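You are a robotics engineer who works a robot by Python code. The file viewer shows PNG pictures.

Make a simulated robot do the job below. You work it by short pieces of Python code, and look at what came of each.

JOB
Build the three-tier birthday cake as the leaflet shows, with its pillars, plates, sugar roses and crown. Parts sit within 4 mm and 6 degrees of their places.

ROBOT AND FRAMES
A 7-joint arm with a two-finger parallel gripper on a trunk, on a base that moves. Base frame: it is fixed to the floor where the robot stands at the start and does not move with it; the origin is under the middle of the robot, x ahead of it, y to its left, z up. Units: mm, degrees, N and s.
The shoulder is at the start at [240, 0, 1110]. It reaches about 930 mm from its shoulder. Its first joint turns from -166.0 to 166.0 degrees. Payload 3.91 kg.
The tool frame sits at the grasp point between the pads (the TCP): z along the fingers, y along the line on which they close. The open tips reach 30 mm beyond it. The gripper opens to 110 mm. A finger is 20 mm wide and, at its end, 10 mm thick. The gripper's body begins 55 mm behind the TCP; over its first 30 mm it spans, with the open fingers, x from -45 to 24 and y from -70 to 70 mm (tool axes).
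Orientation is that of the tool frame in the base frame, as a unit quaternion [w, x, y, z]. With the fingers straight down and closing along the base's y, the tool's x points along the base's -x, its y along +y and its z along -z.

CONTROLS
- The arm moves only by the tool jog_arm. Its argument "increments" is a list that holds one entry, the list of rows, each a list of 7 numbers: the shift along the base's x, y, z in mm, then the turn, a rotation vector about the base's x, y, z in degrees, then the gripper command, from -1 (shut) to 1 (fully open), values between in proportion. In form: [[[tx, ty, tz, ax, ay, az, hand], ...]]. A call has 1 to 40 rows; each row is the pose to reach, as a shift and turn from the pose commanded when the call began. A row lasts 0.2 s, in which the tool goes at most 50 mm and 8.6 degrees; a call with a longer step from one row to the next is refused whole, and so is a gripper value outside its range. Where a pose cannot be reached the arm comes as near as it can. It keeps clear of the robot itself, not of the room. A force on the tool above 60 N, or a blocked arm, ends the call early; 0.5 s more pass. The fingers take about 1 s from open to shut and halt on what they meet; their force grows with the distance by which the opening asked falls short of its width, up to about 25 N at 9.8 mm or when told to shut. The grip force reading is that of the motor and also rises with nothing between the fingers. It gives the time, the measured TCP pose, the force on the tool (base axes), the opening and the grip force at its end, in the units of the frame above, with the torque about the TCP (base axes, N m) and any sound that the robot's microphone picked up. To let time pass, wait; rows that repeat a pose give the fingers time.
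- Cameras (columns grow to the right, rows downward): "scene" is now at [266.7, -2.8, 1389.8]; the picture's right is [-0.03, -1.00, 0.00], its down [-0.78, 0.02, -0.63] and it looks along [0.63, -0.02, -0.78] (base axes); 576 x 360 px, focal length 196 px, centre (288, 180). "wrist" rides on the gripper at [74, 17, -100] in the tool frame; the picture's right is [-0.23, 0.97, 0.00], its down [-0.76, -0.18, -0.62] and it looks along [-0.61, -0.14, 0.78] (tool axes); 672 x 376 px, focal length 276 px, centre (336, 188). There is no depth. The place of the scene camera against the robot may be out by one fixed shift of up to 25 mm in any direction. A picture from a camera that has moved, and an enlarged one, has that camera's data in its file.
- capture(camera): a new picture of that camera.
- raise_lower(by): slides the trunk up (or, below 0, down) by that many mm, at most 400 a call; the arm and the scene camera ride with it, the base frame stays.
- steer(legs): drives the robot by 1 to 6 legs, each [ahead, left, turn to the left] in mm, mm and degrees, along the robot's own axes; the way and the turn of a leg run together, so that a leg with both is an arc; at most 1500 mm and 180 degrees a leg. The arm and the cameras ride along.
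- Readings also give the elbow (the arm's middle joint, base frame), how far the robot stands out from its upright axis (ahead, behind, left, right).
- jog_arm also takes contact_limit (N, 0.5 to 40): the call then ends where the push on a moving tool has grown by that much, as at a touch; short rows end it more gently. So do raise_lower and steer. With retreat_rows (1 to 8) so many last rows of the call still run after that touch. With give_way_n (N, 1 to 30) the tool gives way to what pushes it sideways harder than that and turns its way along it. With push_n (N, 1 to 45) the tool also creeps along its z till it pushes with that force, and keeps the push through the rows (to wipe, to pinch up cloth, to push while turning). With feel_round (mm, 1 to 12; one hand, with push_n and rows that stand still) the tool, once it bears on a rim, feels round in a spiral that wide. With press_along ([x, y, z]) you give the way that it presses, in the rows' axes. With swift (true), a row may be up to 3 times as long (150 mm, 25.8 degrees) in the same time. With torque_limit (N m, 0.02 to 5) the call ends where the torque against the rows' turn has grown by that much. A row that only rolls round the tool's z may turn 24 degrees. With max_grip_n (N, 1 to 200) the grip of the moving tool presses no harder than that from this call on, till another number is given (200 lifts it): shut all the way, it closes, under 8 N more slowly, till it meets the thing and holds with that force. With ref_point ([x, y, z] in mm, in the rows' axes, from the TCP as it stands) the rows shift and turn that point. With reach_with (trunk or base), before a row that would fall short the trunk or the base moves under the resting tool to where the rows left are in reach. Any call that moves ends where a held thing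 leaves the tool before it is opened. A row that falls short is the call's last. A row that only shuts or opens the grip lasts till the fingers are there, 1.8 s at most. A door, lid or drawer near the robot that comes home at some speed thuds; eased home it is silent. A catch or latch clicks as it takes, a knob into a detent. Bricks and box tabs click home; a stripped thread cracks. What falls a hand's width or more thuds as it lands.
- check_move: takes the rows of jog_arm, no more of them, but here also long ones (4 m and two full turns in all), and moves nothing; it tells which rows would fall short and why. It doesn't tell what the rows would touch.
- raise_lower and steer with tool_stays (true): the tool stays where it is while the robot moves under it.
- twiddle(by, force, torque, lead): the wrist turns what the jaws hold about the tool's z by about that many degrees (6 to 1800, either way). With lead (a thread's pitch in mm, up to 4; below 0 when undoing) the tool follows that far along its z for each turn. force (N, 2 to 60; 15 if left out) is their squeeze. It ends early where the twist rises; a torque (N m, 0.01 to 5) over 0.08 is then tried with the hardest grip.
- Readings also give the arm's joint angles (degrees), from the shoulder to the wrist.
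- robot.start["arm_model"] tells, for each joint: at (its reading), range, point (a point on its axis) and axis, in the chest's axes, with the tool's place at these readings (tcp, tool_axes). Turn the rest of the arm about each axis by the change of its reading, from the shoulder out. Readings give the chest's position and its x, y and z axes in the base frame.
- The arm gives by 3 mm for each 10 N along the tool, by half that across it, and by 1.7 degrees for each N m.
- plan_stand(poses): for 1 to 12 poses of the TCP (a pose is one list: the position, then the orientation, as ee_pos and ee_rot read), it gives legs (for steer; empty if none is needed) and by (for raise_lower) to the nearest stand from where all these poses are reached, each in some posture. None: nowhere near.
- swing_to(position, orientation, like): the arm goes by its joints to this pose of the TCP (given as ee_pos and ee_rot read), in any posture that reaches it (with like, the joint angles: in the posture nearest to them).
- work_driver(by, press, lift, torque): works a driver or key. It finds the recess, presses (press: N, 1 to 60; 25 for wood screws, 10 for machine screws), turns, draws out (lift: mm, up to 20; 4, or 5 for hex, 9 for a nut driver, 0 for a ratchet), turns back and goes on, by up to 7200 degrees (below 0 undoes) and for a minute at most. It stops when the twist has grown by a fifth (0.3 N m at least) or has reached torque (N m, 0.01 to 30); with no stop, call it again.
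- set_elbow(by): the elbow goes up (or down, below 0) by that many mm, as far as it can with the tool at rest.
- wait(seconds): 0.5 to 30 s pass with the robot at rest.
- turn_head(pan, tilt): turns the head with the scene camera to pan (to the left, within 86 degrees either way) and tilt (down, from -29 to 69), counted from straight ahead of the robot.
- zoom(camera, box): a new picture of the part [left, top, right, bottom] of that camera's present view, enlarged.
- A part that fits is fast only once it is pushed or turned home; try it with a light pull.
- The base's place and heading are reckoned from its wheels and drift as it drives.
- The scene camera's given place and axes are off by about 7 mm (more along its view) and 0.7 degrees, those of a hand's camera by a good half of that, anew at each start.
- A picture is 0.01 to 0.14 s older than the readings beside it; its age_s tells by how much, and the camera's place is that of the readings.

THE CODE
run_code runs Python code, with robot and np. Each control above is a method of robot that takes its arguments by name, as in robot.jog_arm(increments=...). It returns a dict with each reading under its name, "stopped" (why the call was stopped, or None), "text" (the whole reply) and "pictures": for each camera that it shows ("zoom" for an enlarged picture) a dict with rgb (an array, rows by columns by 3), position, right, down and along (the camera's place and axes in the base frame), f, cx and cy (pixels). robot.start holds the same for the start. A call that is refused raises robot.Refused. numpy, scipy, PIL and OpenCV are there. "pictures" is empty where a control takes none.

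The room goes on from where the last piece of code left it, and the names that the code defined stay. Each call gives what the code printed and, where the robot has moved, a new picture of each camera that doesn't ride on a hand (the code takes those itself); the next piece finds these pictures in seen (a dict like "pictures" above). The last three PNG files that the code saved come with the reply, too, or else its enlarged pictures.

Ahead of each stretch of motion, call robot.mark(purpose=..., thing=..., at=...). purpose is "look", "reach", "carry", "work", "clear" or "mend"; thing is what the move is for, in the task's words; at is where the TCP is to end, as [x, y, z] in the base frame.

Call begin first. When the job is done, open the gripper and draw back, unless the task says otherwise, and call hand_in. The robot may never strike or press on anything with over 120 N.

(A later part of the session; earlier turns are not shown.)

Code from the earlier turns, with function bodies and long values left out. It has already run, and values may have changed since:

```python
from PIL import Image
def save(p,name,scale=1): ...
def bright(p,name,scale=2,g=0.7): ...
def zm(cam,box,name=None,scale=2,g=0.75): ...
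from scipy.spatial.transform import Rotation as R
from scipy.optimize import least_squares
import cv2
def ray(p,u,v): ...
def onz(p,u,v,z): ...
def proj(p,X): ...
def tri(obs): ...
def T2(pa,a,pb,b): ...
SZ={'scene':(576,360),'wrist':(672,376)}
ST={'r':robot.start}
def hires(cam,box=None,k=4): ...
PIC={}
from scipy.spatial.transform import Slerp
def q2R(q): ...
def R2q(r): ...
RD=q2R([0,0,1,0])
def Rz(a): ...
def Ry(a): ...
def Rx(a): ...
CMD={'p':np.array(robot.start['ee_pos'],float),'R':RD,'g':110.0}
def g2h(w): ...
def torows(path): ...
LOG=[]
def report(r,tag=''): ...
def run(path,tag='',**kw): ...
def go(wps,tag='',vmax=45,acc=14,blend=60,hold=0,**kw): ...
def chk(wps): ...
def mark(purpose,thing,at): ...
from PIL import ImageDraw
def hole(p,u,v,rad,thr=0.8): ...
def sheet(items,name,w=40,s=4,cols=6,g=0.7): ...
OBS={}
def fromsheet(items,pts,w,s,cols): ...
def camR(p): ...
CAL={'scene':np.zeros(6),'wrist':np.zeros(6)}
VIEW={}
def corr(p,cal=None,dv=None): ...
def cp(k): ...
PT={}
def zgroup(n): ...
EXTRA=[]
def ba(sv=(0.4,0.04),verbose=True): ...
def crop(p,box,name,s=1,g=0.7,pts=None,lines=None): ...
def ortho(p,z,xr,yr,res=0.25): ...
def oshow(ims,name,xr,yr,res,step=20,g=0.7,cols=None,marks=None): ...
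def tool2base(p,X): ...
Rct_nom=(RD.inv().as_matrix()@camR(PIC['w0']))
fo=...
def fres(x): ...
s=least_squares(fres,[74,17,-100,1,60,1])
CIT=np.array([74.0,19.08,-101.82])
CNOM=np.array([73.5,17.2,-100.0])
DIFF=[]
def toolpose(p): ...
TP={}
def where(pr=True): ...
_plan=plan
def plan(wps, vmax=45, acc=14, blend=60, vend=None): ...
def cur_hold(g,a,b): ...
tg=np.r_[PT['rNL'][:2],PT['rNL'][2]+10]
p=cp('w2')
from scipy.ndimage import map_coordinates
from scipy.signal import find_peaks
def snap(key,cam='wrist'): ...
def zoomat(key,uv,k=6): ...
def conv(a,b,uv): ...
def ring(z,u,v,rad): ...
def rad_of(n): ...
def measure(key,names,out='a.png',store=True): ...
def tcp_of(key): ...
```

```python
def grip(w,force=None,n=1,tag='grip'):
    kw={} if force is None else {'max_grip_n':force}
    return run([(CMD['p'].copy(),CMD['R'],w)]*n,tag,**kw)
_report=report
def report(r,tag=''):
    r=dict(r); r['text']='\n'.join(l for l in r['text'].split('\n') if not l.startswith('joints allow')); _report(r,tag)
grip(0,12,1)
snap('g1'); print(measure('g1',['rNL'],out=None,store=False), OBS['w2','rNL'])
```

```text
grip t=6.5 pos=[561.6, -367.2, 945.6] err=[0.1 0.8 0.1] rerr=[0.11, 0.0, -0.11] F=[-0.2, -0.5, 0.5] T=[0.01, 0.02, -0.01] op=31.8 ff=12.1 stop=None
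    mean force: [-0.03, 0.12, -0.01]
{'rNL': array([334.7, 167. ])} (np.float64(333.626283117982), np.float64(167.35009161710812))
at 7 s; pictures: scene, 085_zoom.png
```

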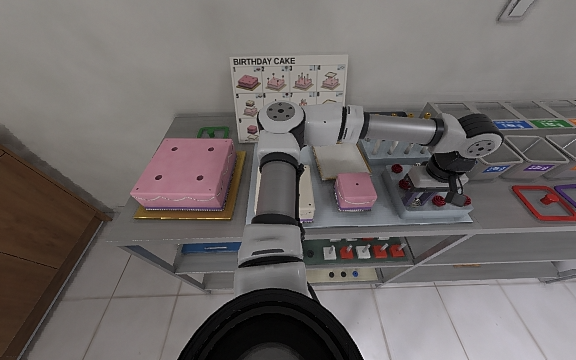

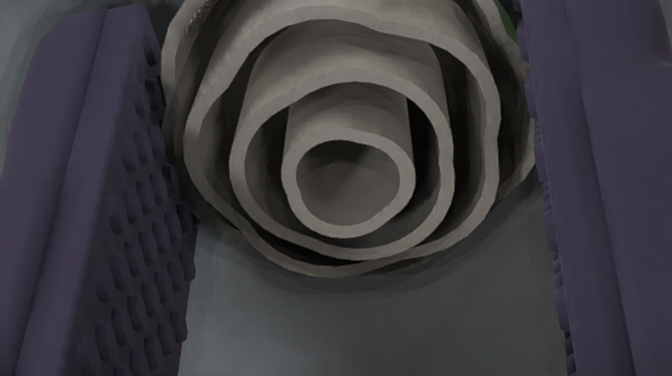

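```python
h=PT['B_NR']; tg=np.r_[h[:2],1046]
mark('carry','white sugar rose',np.r_[h[:2],h[2]+34])
p0=CMD['p'].copy()
go([(p0+[0,0,50],),(p0+[0,25,112],),(np.r_[tg[0],tg[1]-60,1060],),(tg,)],'carry',blend=40); where()
PIC['w3']=hires('wrist',[0,0,672,282],3); bright(PIC['w3'],'b.png',0.7)
m=measure('w3',['B_NR','BP_NR','B_NL','BP_NL','M_NL','MP_NL','M_FL'],store=False); print({n:(np.round(uv,1),np.round(proj(cp('w3'),PT[n]),1)) for n,uv in m.items()})
PIC['s3']=hires('scene',[150,100,330,220],6); bright(PIC['s3'],'c.png',1)
```

```text
carry t=10.5 pos=[595.3, 194.1, 1044.9] err=[-1.6  0.3 -1.1] rerr=[0.11, 0.0, -0.11] F=[0.0, 0.4, -0.3] T=[-0.02, -0.01, -0.01] op=31.8 ff=11.8 stop=None
   tcp [595.48, 194.6, 1044.96] off [-1.44, 0.78, -1.04] rot [0.18, 0.02, 0.03] cam-ee [  73.3   17.8 -100.1]
tile mismatch 0 1 0.5
tile mismatch 2 1 0.5
{'B_NR': (array([1000. ,  315.2]), array([1003.2,  324.3])), 'BP_NR': (array([1190.8,  427.1]), array([1186. ,  443.8])), 'B_NL': (array([1948.7,  141.3]), array([1949.3,  152.8])), 'BP_NL': (array([1677.4,  355.4]), array([1678.4,  365. ])), 'M_NL': (array([339.9, 212.1]), array([344.9, 221.3])), 'MP_NL': (array([323.9, 368.4]), array([327.7, 376.9])), 'M_FL': (array([637.3, 630.5]), array([640.2, 637. ]))}
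at 11 s; pictures: scene, b.png, a.png, c.png
```

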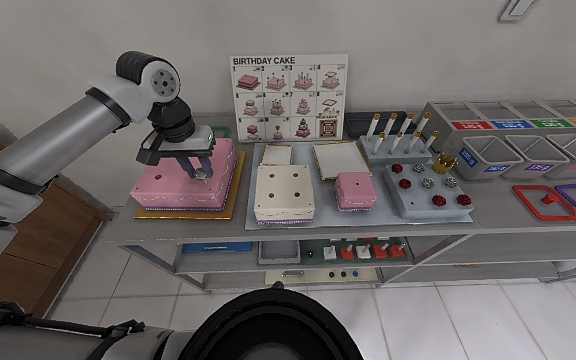

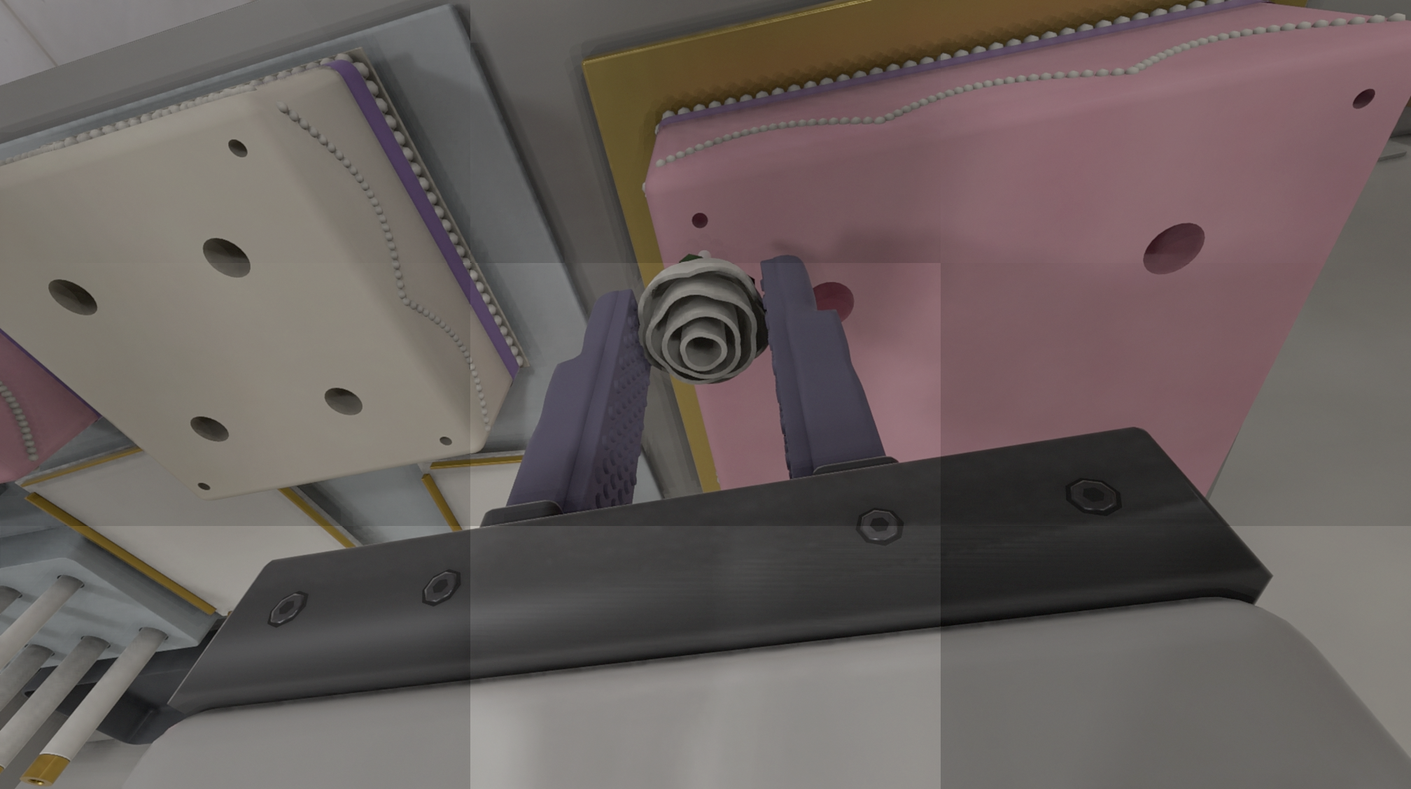

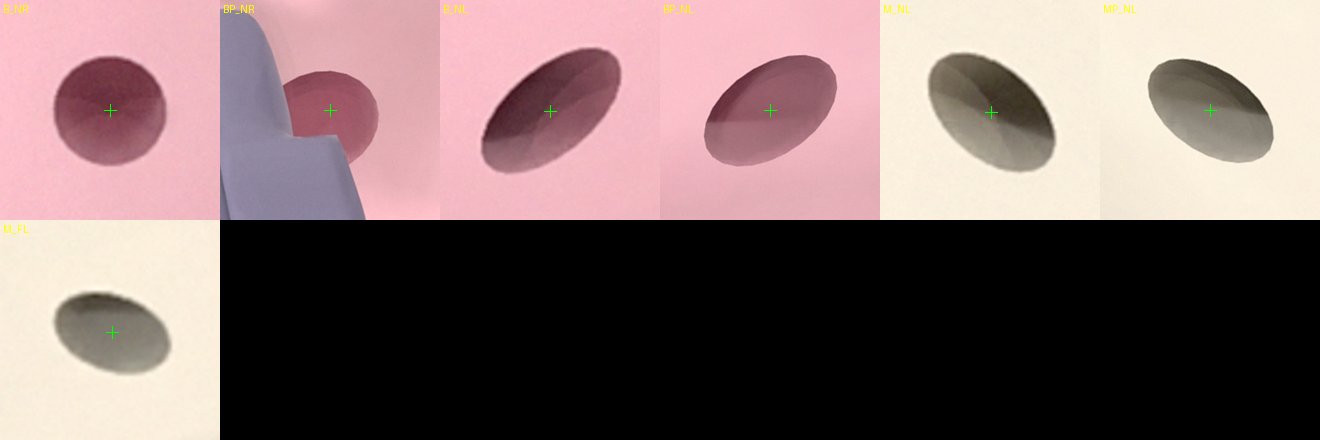

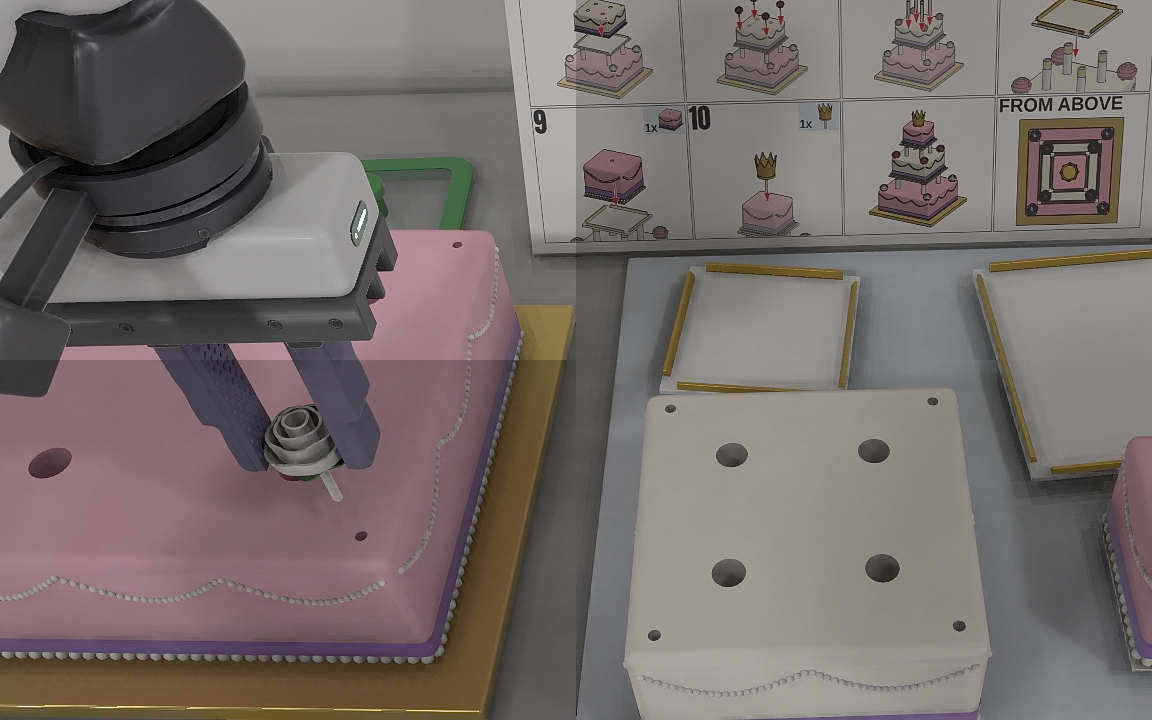

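```python
for n in ['B_NR','B_NL','BP_NL','M_NL','MP_NL','M_FL']: OBS['w3',n]=tuple(m[n])
measure('w3',['MP_NR','MP_FL','MP_FR','M_FR'],'b.png')
ms=measure('s3',['B_NR','B_FR','M_NL','M_FL','M_FR','M_NR','B_NL'],None,store=False)
print({n:np.round(uv-proj(cp('s3'),PT[n]),1) for n,uv in ms.items()})
ba(sv=(0.7,0.06),verbose=False)
for k in VIEW: print(k,np.round(VIEW[k],2).tolist(),tcp_of(k),PIC[k]['ee_pos'])
for n in('B_NR','B_NL','B_FR','B_FL','rNL','matNR','MbNR'): print(n,PT[n])
zw=zoomat('w3',(1005,355)); zs=zoomat('s3',(335,490))
u=conv(PIC['w3'],zw,(1005,355)); v=conv(PIC['s3'],zs,(335,495)); print(u,v)
b1=(int(u[0])-100,int(u[1])-100); b2=(int(v[0])-60,int(v[1])-60); print(b1,b2)
im=Image.new('RGB',(1200,600)); im.paste(crop(zw,(*b1,b1[0]+200,b1[1]+200),None,3),(0,0)); im.paste(crop(zs,(*b2,b2[0]+120,b2[1]+120),None,5),(600,0)); im.save('a.png')
```

```text
{'B_NR': array([-0.2, -0. ]), 'B_FR': array([-0., -0.]), 'M_NL': array([ 0., -0.]), 'M_FL': array([-0. , -0.1]), 'M_FR': array([-0.1, -0.1]), 'M_NR': array([-0.1, -0. ]), 'B_NL': array([-0. , -0.1])}
scene [10.36, -6.22, 6.99, -0.12, -0.45, 0.04] wrist [1.67, 0.39, -1.93, 0.05, -0.39, -0.16] sd [0.59, 0.59, 0.59, 0.11, 0.09, 0.09]
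rms 0.317897762419809 bad {}
w0 [-0.43, -0.13, -0.16, 0.01, 0.01, 0.01] [ 446.8 -179.5 1220.5] [ 446.2 -180.2 1220.8]
w1 [-0.22, 0.71, -0.06, 0.01, 0.01, 0.01] [ 555.3 -349.6 1059.6] [ 554.8 -349.9 1058.9]
w2 [0.48, -0.53, 0.13, -0.01, -0.01, -0.0] [ 561.5 -367.1  946.1] [ 561.6 -367.3  945.5]
w3 [0.16, 0.02, 0.1, -0.02, -0.01, -0.02] [ 595.7  194.6 1045.1] [ 595.3  194.1 1044.9]
B_NR [595.1 193.2 956.1]
B_NL [603.8 394.6 956.1]
B_FR [796.6 184.4 956.1]
B_FL [805.2 385.9 956.1]
rNL [ 561.4 -367.5  935.6]
matNR [ 523.6 -551.6  867.1]
MbNR [524.7 -88.2 882.5]
[336.  187.9] [287. 183.]
(236, 87) (227, 123)
at 11 s; pictures: b.png, a.png
```

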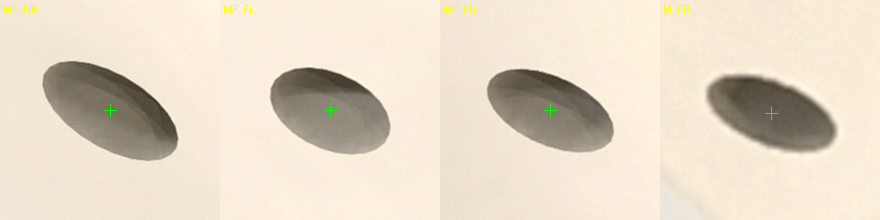

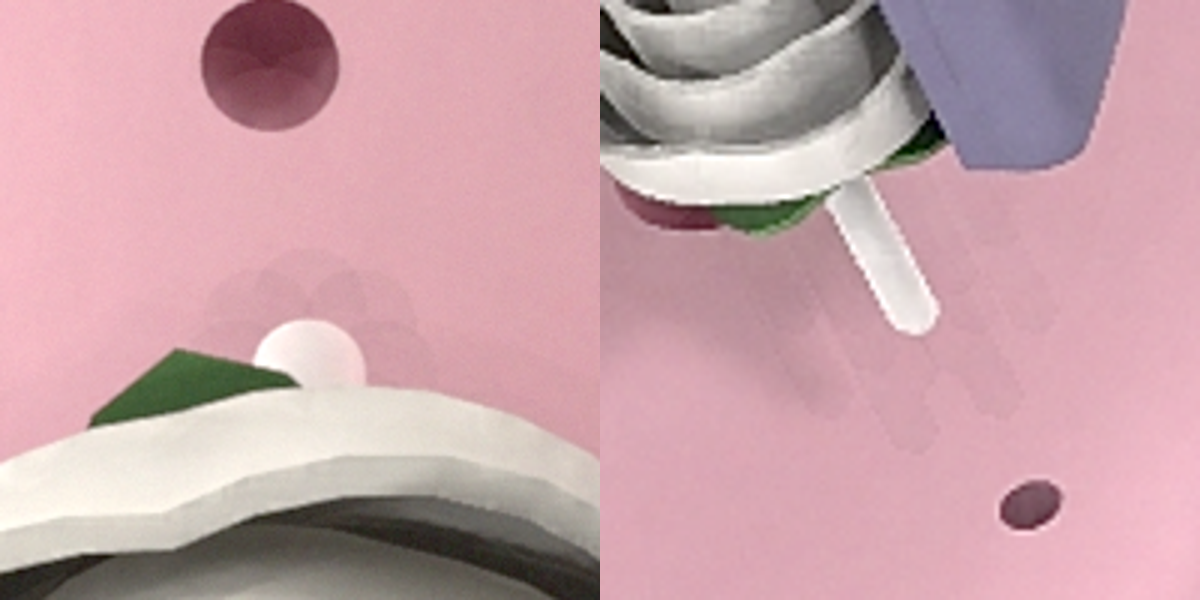

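```python
X,e=tri([(cp('w3'),*conv(zw,PIC['w3'],(236+310/3,87+375/3))),(cp('s3'),*conv(zs,PIC['s3'],(227+314/5,123+310/5)))])
print(X,e,X-tcp_of('w3'),PT['B_NR']-X)
# ring in hand
z=zoomat('w3',(1005,495)); u=conv(PIC['w3'],z,(1005,497)); h=ring(z,*u,50); print(conv(z,PIC['g1'],h[:2]))
```

```text
[595.7 194.8 984.1] [0.08, 0.08] [  0.    0.2 -61. ] [ -0.6  -1.6 -28. ]
[334.7 167. ]
at 11 s; pictures: 123_zoom.png
```

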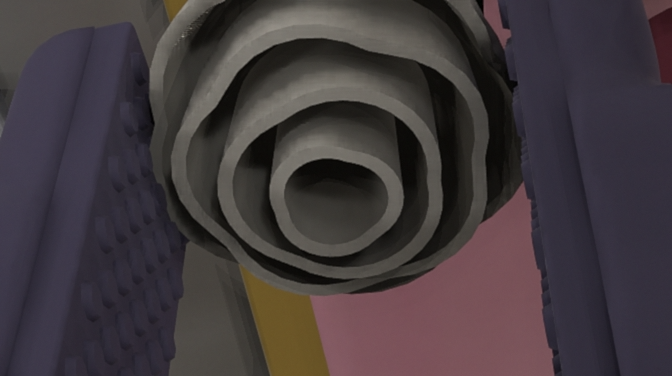

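```python
def line(d,step=5,rot=None,g=None,start=None):
    p0=CMD['p'] if start is None else start
    d=np.array(d,float); n=max(1,int(np.ceil(np.linalg.norm(d)/step)))
    return [(p0+d*(i+1)/n,CMD['R'] if rot is None else rot,CMD['g'] if g is None else g) for i in range(n)]
p0=CMD['p'].copy()
path=line([-0.6,-1.6,-14]); path+=line([0,0,-42.5],start=path[-1][0])
r=run(path,'insert',contact_limit=4); where()
snap('i1'); z=zoomat('i1',(334,150),3); bright(z,'a.png',1.5); 
zm('scene',[180,165,244,205],'b.png')
```

```text
insert t=13.8 pos=[595.1, 192.4, 988.8] err=[0. 0. 0.] rerr=[0.11, 0.0, -0.11] F=[-1.0, -0.2, 0.3] T=[0.0, -0.05, 0.03] op=31.8 ff=11.6 stop=stopped in row 12: the force on the tool changed by as much as was asked; the commanded pose now lies on the row's line, as far along as the tool got
    stopped in row 12: the force on the tool changed by as much as was asked; the commanded pose now lies on the row's line, as far along as the tool got
   tcp [596.99, 192.79, 989.1] off [1.89, 0.39, 0.3] rot [0.11, 0.0, -0.04] cam-ee [  71.6   17.6 -100.4]
at 14 s; pictures: scene, a.png, b.png
```

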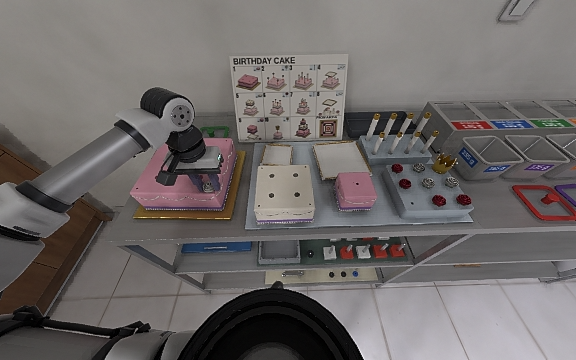

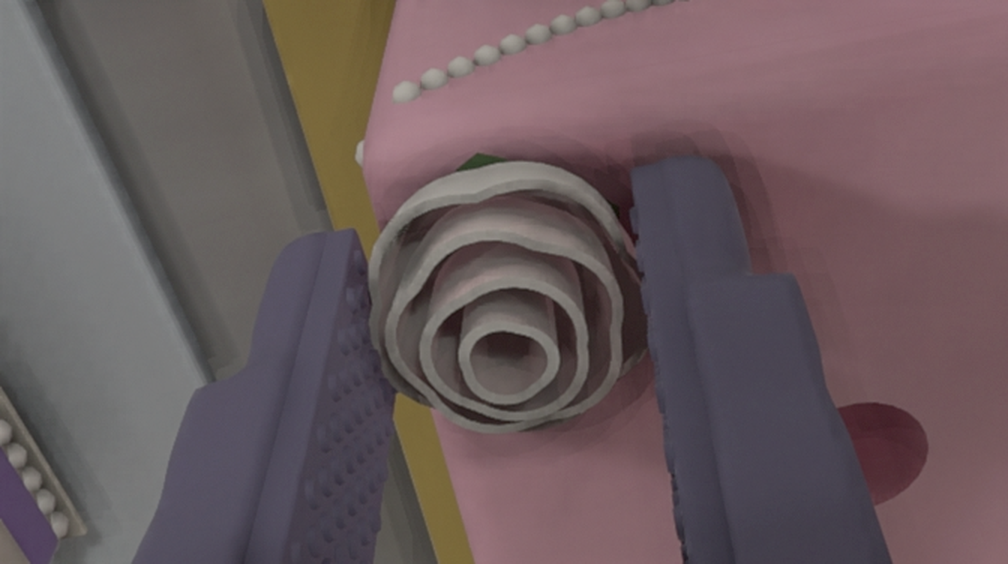

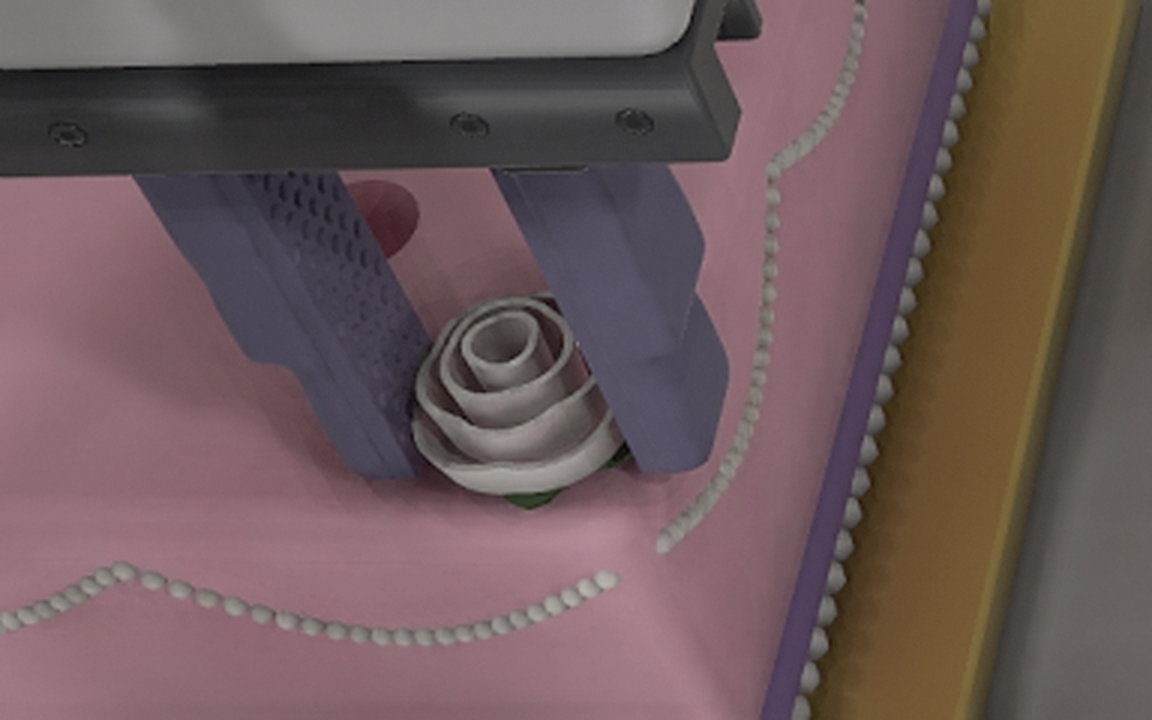

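```python
def run(path,tag='',**kw):
    r=None
    for i in range(0,len(path),40):
        ch=path[i:i+40]; off=np.array(ST['r']['ee_pos'])-CMD['p']
        r=robot.jog_arm(increments=[torows(ch)],**kw)
        CMD['g']=ch[-1][2]
        if 'push_n' in kw or 'give_way_n' in kw:
            CMD['p']=np.array(r['ee_pos'],float); CMD['R']=q2R(r['ee_rot']) if 'give_way_n' in kw else ch[-1][1]
        elif r['stopped']:
            P=np.array([CMD['p']]+[c[0] for c in ch]); Q=[CMD['R']]+[c[1] for c in ch]; e=np.array(r['ee_pos'],float); best=None
            for j in range(len(P)-1):
                d=P[j+1]-P[j]; t=np.clip((e-P[j])@d/max(d@d,1e-9),0,1.0); x=P[j]+t*d
                c=np.linalg.norm(x-e)+3*np.degrees((Slerp([0,1],R.concatenate(Q[j:j+2]))(t)*q2R(r['ee_rot']).inv()).magnitude())
                if best is None or c<best[0]: best=(c,x,Slerp([0,1],R.concatenate(Q[j:j+2]))(t),ch[j][2])
            CMD['p'],CMD['R'],CMD['g']=best[1:]
        else: CMD['p']=ch[-1][0].copy(); CMD['R']=ch[-1][1]
        if r['stopped']: break
    r=dict(r); 
    if r['stopped']: r['text']='\n'.join(l for l in r['text'].split('\n') if l!=r['stopped']); r['stopped']=r['stopped'][:75]
    report(r,tag); return r
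CMD['p'][:2]=path[-1][0][:2]; CMD['p'][2]=path[-1][0][2]
def ring_scene(X,key='s3'):
    q=cp(key); uv=proj(q,X); z=zoomat(key,uv); rad=4*z['f']/((X-q['position'])@q['along'])
    h=ring(z,*conv(q,z,uv),rad); return conv(z,q,h[:2]),z,h
def ring_wrist(key,uv,rad=50):
    z=zoomat(key,uv); h=ring(z,*conv(PIC[key],z,uv),rad); return conv(z,PIC[key],h[:2]),z,h
us,z,h=ring_scene(PT['B_NR']+[0,0,24]); crop(z,(h[0]-60,h[1]-60,h[0]+60,h[1]+60),'a.png',3,pts=[h[:2]])
uw,_,_=ring_wrist('i1',(334.7,168)); print(uw)
o,d=ray(cp('s3'),*us); # height if on the hole's axis
t=((PT['B_NR'][:2]-o[:2])@d[:2])/(d[:2]@d[:2]); print(o+t*d-PT['B_NR'])
```

```text
[334.8 166.7]
[ 0.6 -0.9 23.1]
at 14 s; pictures: a.png
```

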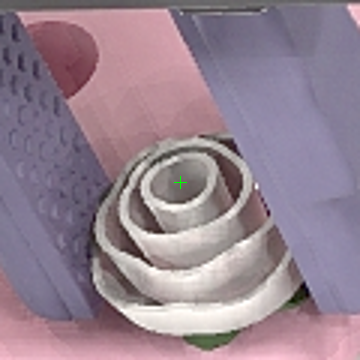

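```python
PIC['s4']=hires('scene',[345,100,441,160],6); bright(PIC['s4'],'a.png',2)
PIC['s5']=hires('scene',[380,148,476,208],6); bright(PIC['s5'],'b.png',2)
crop(PIC['w3'],(0,780,400,1128),'c.png',3)
```

```text
at 14 s; pictures: a.png, b.png, c.png
```

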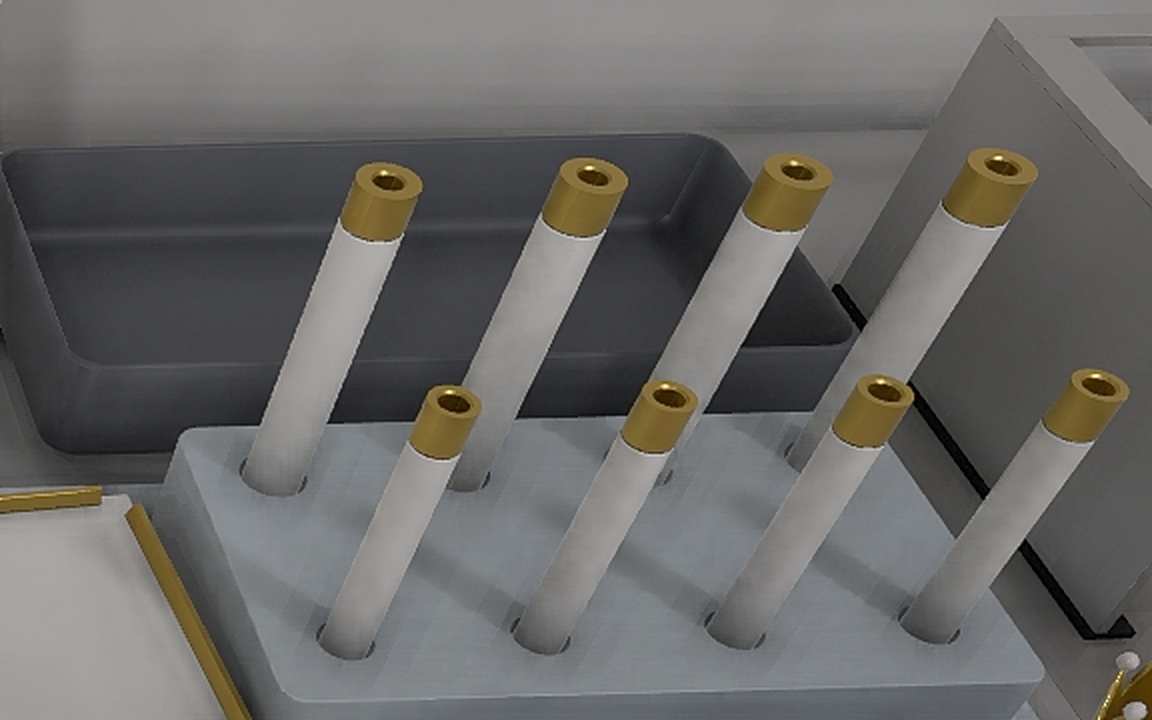

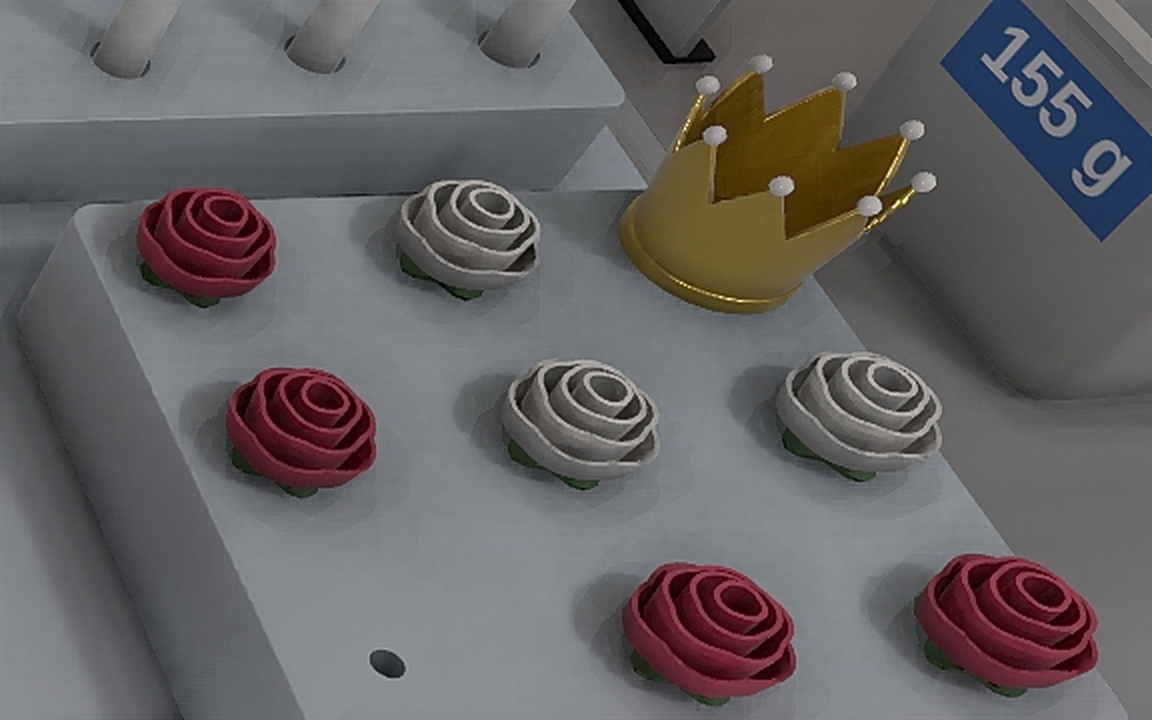

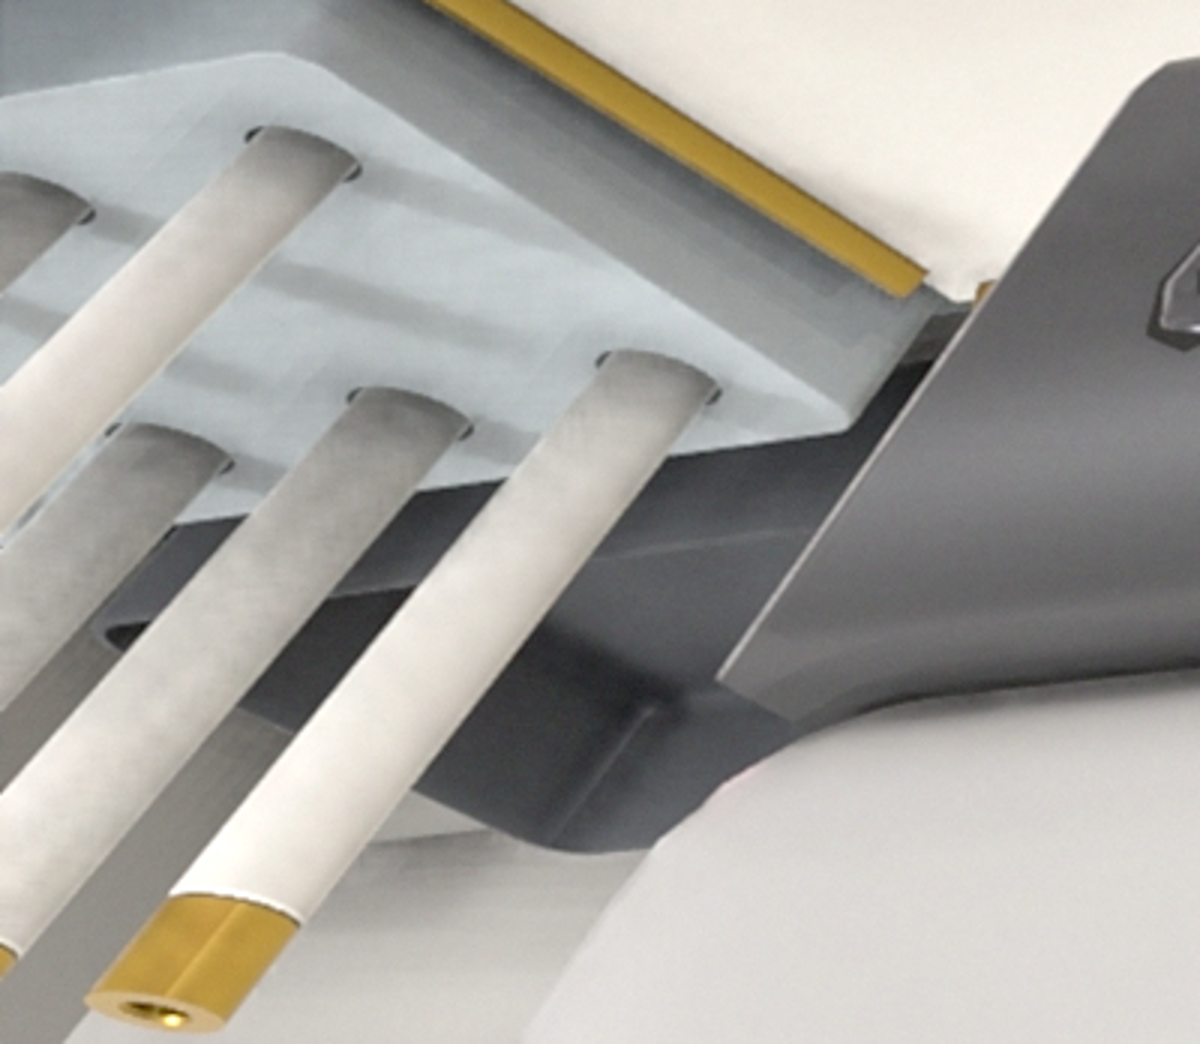

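```python
s4=cp('s4'); w3=cp('w3'); s5=cp('s5')
def W3(u,v): return (w3,u/3,780+v/3)
print('PB1 top',tri([(s4,389/2,181/2),W3(157,1012)]))
print('PB1 base',tri([(s4,273.5/2,476/2),W3(659,378)]))
print('PM1 base',tri([(s4,346/2,641/2),W3(303,153)]))
for n,b,t in(('PM1',(346,641),(454,402)),('PM2',(541,635),(670,397)),('PM3',(735,629),(885,391)),('PM4',(929,623),(1100,385)),('PB1',(273.5,476),(389,181)),('PB2',(457,472),(593,176)),('PB3',None,(798,171)),('PB4',None,(1002,166))):
    if b: B=onz(s4,b[0]/2,b[1]/2,912)
    else: B=B+[0,-50,0]
    o,d=ray(s4,t[0]/2,t[1]/2); k=((B[:2]-o[:2])@d[:2])/(d[:2]@d[:2]); print(n,B,o+k*d); PT[n]=o+k*d; OBS['s4',n]=(t[0]/2,t[1]/2)
OBS['w3','PB1']=W3(157,1012)[1:]
PT['rMM']=np.array([624,-437.5,935.6])
for n in ('rMM','rMR','rFM','rFL','rML','rNM','rNR'):
    uv=proj(s5,PT[n]); h=ring(s5,*uv,12); print(n,np.round(uv,1),np.round(h,1)); OBS['s5',n]=h[:2]
    if ('s0',n) in OBS: del OBS['s0',n]
print('hole',onz(s5,388/2,664/2,912))
ba(sv=(0.7,0.06),verbose=False)
for n in PT:
    if n[0] in 'rP': print(n,PT[n])
```

```text
PB1 top (array([ 852.1, -326.5, 1006.4]), [0.11, 0.11])
PB1 base (array([ 852. , -326.6,  901.3]), [0.01, 0.01])
PM1 base (array([ 776.7, -327. ,  901.4]), [0.12, 0.12])
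PM1 [ 766.  -320.2  912. ] [ 766.1 -320.   997.1]
PM2 [ 766.7 -377.1  912. ] [ 766.8 -377.1  996.7]
PM3 [ 767.4 -434.   912. ] [ 767.4 -434.   996.7]
PM4 [ 768.1 -491.   912. ] [ 768.  -491.   996.7]
PB1 [ 839.3 -319.7  912. ] [ 839.4 -319.5 1014.9]
PB2 [ 839.3 -376.7  912. ] [ 839.8 -376.  1014.9]
PB3 [ 839.3 -426.7  912. ] [ 836.7 -430.2 1017.2]
PB4 [ 839.3 -476.7  912. ] [ 833.5 -483.6 1019.6]
rMM [305.3 193.9] [304.9 194.2  23.3  14.2]
rMR [446.3 189.7] [445.7 189.8  23.9  13.7]
rFM [246.2 101.4] [246.8 101.1  21.4  13.1]
rFL [113.3 105.4] [113.8 104.7  20.3  14.1]
rML [162.8 197.9] [162.4 198.   22.2  14.9]
rNM [370.7 300.2] [370.5 300.2  25.5  15.5]
rNR [521.9 295.9] [522.8 295.9  26.9  15.4]
hole [ 561.8 -368.   912. ]
scene [10.43, -6.69, 7.03, -0.18, -0.46, 0.04] wrist [1.67, 0.39, -1.93, 0.06, -0.4, -0.17] sd [0.59, 0.59, 0.59, 0.11, 0.09, 0.09]
rms 0.313639308236652 bad {}
rFL [ 685.1 -366.7  935.6]
rFM [ 685.7 -436.5  935.6]
rML [ 623.5 -367.4  935.6]
rMR [ 624.6 -507.2  935.5]
rNL [ 561.3 -367.6  935.6]
rNM [ 562.  -437.6  935.5]
rNR [ 562.3 -507.3  935.6]
PM1 [ 766.4 -320.2  996.6]
PM2 [ 766.5 -377.   996.6]
PM3 [ 767.1 -433.8  996.6]
PM4 [ 767.8 -490.9  996.6]
PB1 [ 851.8 -326.3 1006.3]
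PB2 [ 852.3 -384.1 1006.3]
PB3 [ 852.7 -442.2 1006.3]
PB4 [ 853.2 -500.3 1006.3]
rMM [ 623.7 -437.2  935.6]
at 14 s; pictures: none, as the robot has not moved
```

```python
for i,(b,t) in enumerate((((346,641),(454,402)),((541,635),(670,397)),((735,629),(885,391)),((929,623),(1100,385)))):
    s4=cp('s4'); B=onz(s4,b[0]/2,b[1]/2,901.3); o,d=ray(s4,t[0]/2,t[1]/2); k=((B[:2]-o[:2])@d[:2])/(d[:2]@d[:2]); PT[f'PM{i+1}']=o+k*d; print(PT[f'PM{i+1}'])
NV=[10]
def newkey(): NV[0]+=1; return f'w{NV[0]}'
def rel(key,n,uv=None,z=None):
    """place of a feature against the tool, from one wrist view and the feature's known height"""
    q=corr(PIC[key]); t=toolpose(PIC[key])[0]; zt=(t[2]+PIC[key]['ee_pos'][2])/2
    X=onz(q,*(OBS[key,n] if uv is None else uv),(PT[n][2] if z is None else z)+t[2]-zt); return X-t
def release_then(w,wps,tag,wait=2,**kw):
    p0=CMD['p'].copy(); g0=CMD['g']; CMD['g']=w
    path=[(p0,CMD['R'],w)]*wait+plan(wps,**kw); CMD['g']=g0
    return run(path,tag)
def to_rose(n,thing,lift=1050):
    tg=np.r_[PT[n][:2],PT[n][2]+10.4]+[0,-0.6,-0.4]; p0=CMD['p'].copy()
    mark('clear',thing,np.r_[p0[:2],lift])
    grip(52,tag='open')
    mark('reach',thing,tg)
    go([(np.r_[p0[:2],lift],RD),(np.r_[tg[:2],1045],RD),(tg,RD)],'to '+n,blend=55)
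    k=newkey(); snap(k); measure(k,[n],'a.png'); d=rel(k,n); print('rose against tool',d); return k,d
k,d=to_rose('rMM','white sugar rose')
```

```text
[ 776.8 -326.7  988.3]
[ 777.4 -385.   987.9]
[ 778.1 -443.2  987.9]
[ 778.7 -501.5  987.9]
open t=14.6 pos=[595.1, 192.4, 988.8] err=[-1.2  0.2 -0.7] rerr=[0.11, 0.0, -0.11] F=[0.3, 0.1, 0.0] T=[0.05, 0.04, -0.01] op=51.7 ff=0.1 stop=None
    mean force: [0.02, 0.29, -0.33]
to rMM t=19.1 pos=[624.4, -437.7, 945.0] err=[ 0.7  0.1 -0.6] rerr=[0.11, 0.0, -0.11] F=[0.0, 0.0, -0.1] T=[-0.01, -0.01, 0.02] op=51.7 ff=0.1 stop=None
rose against tool [-1.7  0.1 -9.5]
at 19 s; pictures: scene, a.png
```

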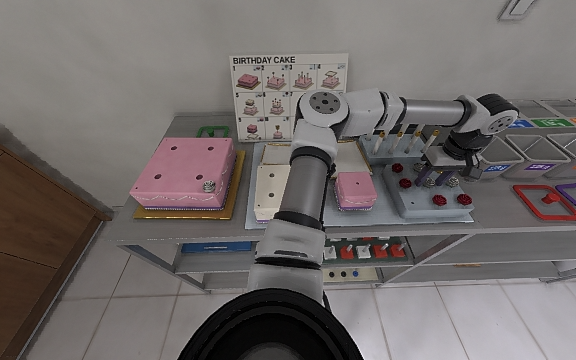

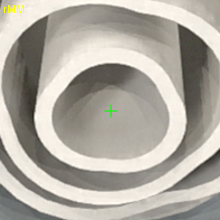

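```python
def tip_meas(key,off,depth=61.0,name='b.png'):
    p=PIC[key]; M=Rct_nom@R.from_rotvec(np.radians(CAL['wrist'][3:])).as_matrix()
    q=dict(p); q.update(position=CIT,right=M[:,0],down=M[:,1],along=M[:,2])
    uv=proj(q,[-off[0],off[1],depth]); z=zoomat(key,uv); u=conv(p,z,uv); rad=2*z['f']/180
    t=np.linspace(0,2*np.pi,40); crop(z,(u[0]-110,u[1]-130,u[0]+110,u[1]+60),name,3,lines=[np.c_[u[0]+rad*np.cos(t),u[1]+rad*np.sin(t)]])
HELD={}
def take_rose(n,thing,hole_n,others=(),transit=1068,via=()):
    r=grip(0,12); k=newkey(); snap(k); m=measure(k,[n],None,store=False); d=rel(k,n,m[n]); print('held at',d); HELD['d']=d
    if not 29<r['opening']<35: print('BAD GRIP'); return
    h=PT[hole_n]; tg=np.r_[h[:2]-d[:2],h[2]+86]+[0.6,-0.6,0.6]; p0=CMD['p'].copy()
    mark('carry',thing,np.r_[tg[:2],h[2]+34])
    dirv=np.r_[tg[:2]-p0[:2],0]; dirv/=np.linalg.norm(dirv)
    go([(p0+[0,0,55],),(np.r_[p0[:2],max(transit,p0[2]+110)]+dirv*30,),*via,(np.r_[tg[:2],transit]-dirv*40,),(tg,)],'carry',blend=45)
    return look_hole(hole_n,others)
def look_hole(hole_n,others=()):
    k=newkey(); snap(k); measure(k,[hole_n,*others],'a.png'); e=rel(k,hole_n); d=HELD['d']
    print('hole against tool',e,'shift needed',e[:2]-d[:2],'hole at',toolpose(PIC[k])[0]+e,PT[hole_n]); tip_meas(k,d); HELD['e']=e; return k
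k=take_rose('rMM','white sugar rose','B_NL',['BP_NR'])
```

```text
grip t=20.9 pos=[624.8, -438.6, 946.7] err=[ 1.1 -0.8  1.1] rerr=[0.0, 0.0, -0.11] F=[0.4, 0.6, 3.2] T=[-0.01, 0.0, -0.01] op=31.2 ff=12.5 stop=None
    mean force: [-0.12, 0.01, 0.43]
held at [ -1.4   0.2 -10.7]
carry t=26.1 pos=[605.0, 358.5, 1061.9] err=[ -0.7 -35.2  19.3] rerr=[-0.11, 0.0, 1.03] F=[-0.4, 0.4, -0.1] T=[-0.02, 0.02, -0.02] op=31.2 ff=12.2 stop=None
    out of reach, approached as far as the arm can: row 23 (row 23: joint 6, 7 at its end (1 is at the shoulder); short by 18.0 mm and 1.0 degrees)
hole against tool [  -0.5   37.6 -106.3] shift needed [ 0.9 37.4] hole at [603.8 395.9 956.4] [603.7 394.6 956. ]
at 26 s; pictures: scene, a.png, b.png
```

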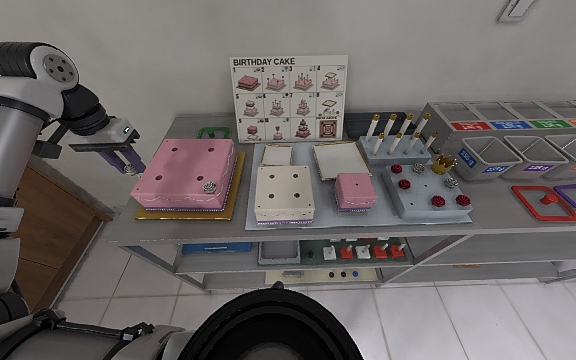

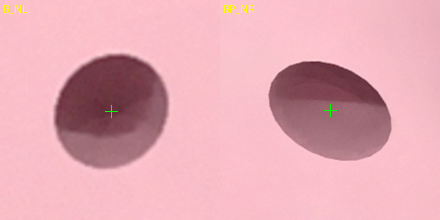

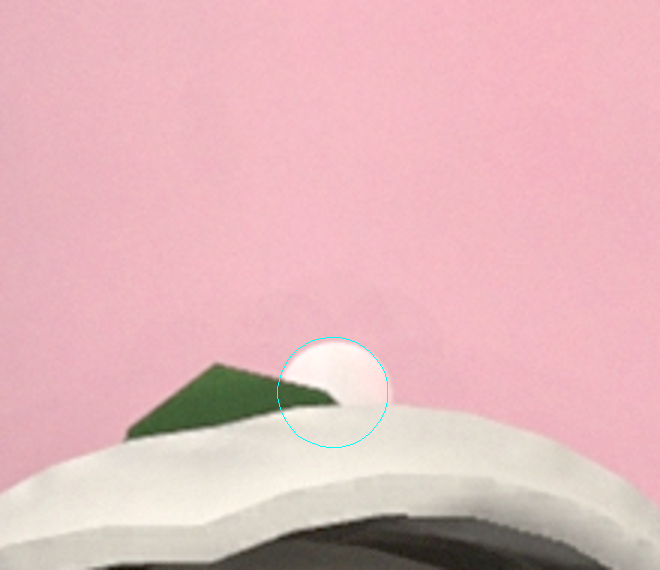

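```python
AM=robot.start['arm_model']
for t,p,Rr,r in LOG: print(t,r['ee_pos'],r['joint angles'],r['elbow'],r['chest position'],r['robot x, y, heading'],r['head pan, tilt'])
def fk(q,chest=None,allpts=False):
    Rm=np.eye(3); t=np.zeros(3); pts=[]
    for i in range(7):
        a=np.array(AM['axis'][i]); a=a/np.linalg.norm(a); c=np.array(AM['point'][i])
        pts.append(Rm@c+t)
        Ri=R.from_rotvec(a*np.radians(q[i]-AM['at'][i])).as_matrix()
        t=t+Rm@(c-Ri@c); Rm=Rm@Ri
    ch=np.array(ST['r']['chest position']) if chest is None else np.array(chest); A=np.array(ST['r']['chest axes']).T
    p=A@(Rm@np.array(AM['tcp'])+t)+ch; Rt=R.from_matrix(A@Rm@np.array(AM['tool_axes']).T)
    return (p,Rt,[A@x+ch for x in pts]) if allpts else (p,Rt)
for t,p,Rr,r in LOG:
    a,b=fk(r['joint angles']); print(a-np.array(r['ee_pos']),np.round(np.degrees((b*q2R(r['ee_rot']).inv()).as_rotvec()),2))
print(ST['r']['text'])
```

```text
hover [554.8, -349.9, 1058.9] [-6.3, 103.4, 77.3, 104.7, 73.6, 98.6, 79.0] [589.2, 4.7, 1201.6] [140.4, -0.1, 1109.3] [-1.3, 0.0, -0.2] [-1.7, 51.1]
down [561.6, -367.3, 945.5] [-4.3, 95.6, 88.4, 105.8, 84.1, 90.1, 78.4] [600.7, -7.8, 1147.6] [140.4, -0.1, 1109.3] [-1.3, 0.0, -0.2] [-1.7, 51.1]
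grip [561.6, -367.2, 945.6] [-4.3, 95.6, 88.3, 105.8, 84.1, 90.1, 78.4] [600.7, -7.8, 1147.6] [140.4, -0.1, 1109.3] [-1.3, 0.0, -0.2] [-1.7, 51.1]
carry [595.3, 194.1, 1044.9] [-89.4, 100.3, 73.7, 118.3, 73.1, 99.2, 148.3] [274.9, 351.2, 1184.8] [141.9, 0.3, 1107.9] [-1.3, 0.0, -0.2] [-1.7, 51.1]
insert [595.1, 192.4, 988.8] [-89.7, 96.4, 79.8, 121.4, 79.3, 95.3, 147.3] [279.9, 355.4, 1155.0] [141.9, 0.3, 1107.9] [-1.3, 0.0, -0.2] [-1.7, 51.1]
open [595.1, 192.4, 988.8] [-89.7, 96.4, 79.8, 121.5, 79.3, 95.3, 147.3] [279.9, 355.4, 1155.0] [141.9, 0.3, 1107.9] [-1.3, 0.0, -0.2] [-1.7, 51.1]
to rMM [624.4, -437.7, 945.0] [7.1, 100.4, 95.3, 83.3, 79.0, 86.1, 90.5] [586.4, -78.7, 1167.3] [139.1, -1.0, 1105.6] [-1.3, 0.0, -0.2] [-1.7, 51.1]
grip [624.8, -438.6, 946.7] [7.1, 100.4, 95.2, 83.4, 79.0, 86.1, 90.5] [588.7, -81.8, 1170.9] [139.0, -0.8, 1105.7] [-1.3, 0.0, -0.2] [-1.7, 51.1]
carry [605.0, 358.5, 1061.9] [-89.3, 88.1, 65.1, 96.0, 89.2, 115.0, 172.5] [278.2, 361.8, 1115.1] [139.4, 0.2, 1111.8] [-1.3, 0.0, -0.2] [-1.7, 51.1]
[-0.7  0.1  1.9] [-0.  0. -0.]
[-0.5 -0.1  0.9] [0.  0.  0.1]
[-0.5 -0.5  1.5] [-0.1  0.   0.1]
[0.2 1.1 3.2] [0.  0.  0.1]
[0.8 0.5 4.1] [ 0.  -0.1  0.1]
[0.4 0.  4. ] [ 0.  -0.1 -0.1]
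[0.  0.2 5.2] [-0.   0.   0.1]
[-1.2  0.7  4.1] [ 0.  0. -0.]
[-1.2 -0.2  0.2] [ 0.1  0.1 -0. ]
clock: 26.1
ee_pos: [605.0, 358.5, 1061.9]
ee_rot: [0.0, -0.009, 1.0, -0.001]
wrist_force: [-0.4, 0.4, -0.1]
wrist_torque: [-0.02, 0.02, -0.02]
opening: 31.2
finger_force: 12.2
joint angles: [-89.3, 88.1, 65.1, 96.0, 89.2, 115.0, 172.5]
elbow: [278.2, 361.8, 1115.1]
out of reach, approached as far as the arm can: row 23 (row 23: joint 6, 7 at its end (1 is at the shoulder); short by 18.0 mm and 1.0 degrees)
trunk travel left (down, up): [-623.0, 59.0]
robot x, y, heading: [-1.3, 0.0, -0.2]
stands out: [650.0, 340.0, 430.0, 340.0]
chest position: [139.4, 0.2, 1111.8]
chest axes: [[1.0, 0.0, 0.0001], [0.0, 1.0, 0.0002], [-0.0001, -0.0002, 1.0]]
head pan, tilt: [-1.7, 51.1]
at 26 s; pictures: none, as the robot has not moved
```

```python
print(robot.check_move(increments=[[[0,0,0,0,0,0,-1]]])['text'])
for dy in (2,5,10): print(dy,robot.check_move(increments=[[[0,dy,0,0,0,0,-1]]])['text'])
r=robot.check_move(increments=[[[0,5,0,0,0,8,-1],[0,15,-5,0,0,16,-1],[0,25,-10,0,0,24,-1],[0,37,-20,0,0,30,-1],[0,37,-75,0,0,30,-1]]]); print(r)
```

```text
every row is in reach
2 every row is in reach
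5 would fall short: row 1 (row 1: joint 6, 7 at its end (1 is at the shoulder); short by 4.0 mm and 0.0 degrees; another posture of the arm reaches the last pose; with reach_with the robot looks for a place from which the rows are in reach)
10 would fall short: row 1 (row 1: joint 6, 7 at its end (1 is at the shoulder); short by 8.0 mm and 0.0 degrees; another posture of the arm reaches the last pose; with reach_with the robot looks for a place from which the rows are in reach)
{'stopped': None, 'text': 'every row is in reach', 'every row is in reach': '', 'pictures': {}}
at 26 s; pictures: scene
```

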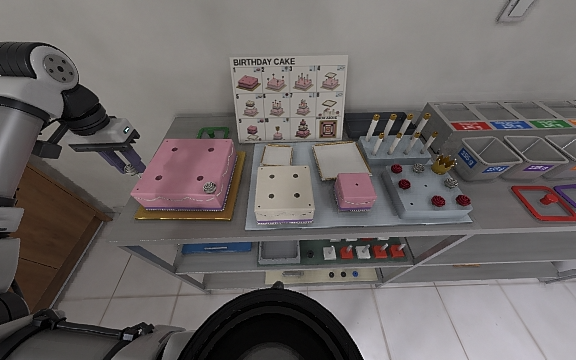

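```python
CMD['p']=np.array([605.3,358.3,1062.0]); CMD['R']=Rx(-0.2)*Rz(1.1)*RD
def YAW(a): return Rz(a)*RD
def okpath(path,pr=True):
    if len(path)>40: path=[path[int(i)] for i in np.linspace(0,len(path)-1,40)]
    t=robot.check_move(increments=[torows(path)])['text']
    if pr and t!='every row is in reach': print('CHECK:',t)
    return t=='every row is in reach'
def go(wps,tag='',vmax=45,acc=14,blend=60,hold=0,then=(),**kw):
    path=plan(wps,vmax,acc,blend); path+= [path[-1]]*hold
    if not okpath(path+[(np.array(p,float),path[-1][1] if r is None else r,path[-1][2]) for p,r in then]): raise RuntimeError('path not in reach')
    r=run(path,tag,**kw); print('    q',r['joint angles'])
    if 'out of reach' in r['text']:
        CMD['p']=np.array(r['ee_pos'],float); CMD['R']=q2R(r['ee_rot']); raise RuntimeError('fell short')
    return r
HELD['t']=RD.inv().apply(HELD['d'])
def look_hole(hole_n,others=()):
    k=newkey(); snap(k); measure(k,[hole_n,*others],'a.png'); e=rel(k,hole_n); d=CMD['R'].apply(HELD['t']); HELD['d']=d
    print('hole against tool',e,'shift needed',e[:2]-d[:2],'hole at',toolpose(PIC[k])[0]+e,PT[hole_n]); tip_meas(k,RD.apply(HELD['t'])); HELD['e']=e; return k
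h=PT['B_NL']; d=YAW(30).apply(HELD['t']); tg=np.r_[h[:2]-d[:2],h[2]+86]+[0.3,0,0]
go([(tg,YAW(30))],'hover',then=[(tg-[0,0,56],None)])
k=look_hole('B_NL',['BP_NR'])
```

```text
hover t=28.0 pos=[603.7, 394.2, 1042.2] err=[-1.6 -0.8  0.2] rerr=[-0.14, 0.08, -0.2] F=[-0.3, -0.7, -0.3] T=[0.02, 0.01, -0.01] op=31.2 ff=12.1 stop=None
    q [-93.5, 99.4, 78.7, 90.9, 80.1, 101.0, 150.9]
hole against tool [ -0.3   1.  -86.1] shift needed [1.  1.5] hole at [604.4 394.4 955.8] [603.7 394.6 956. ]
at 28 s; pictures: scene, a.png, b.png
```

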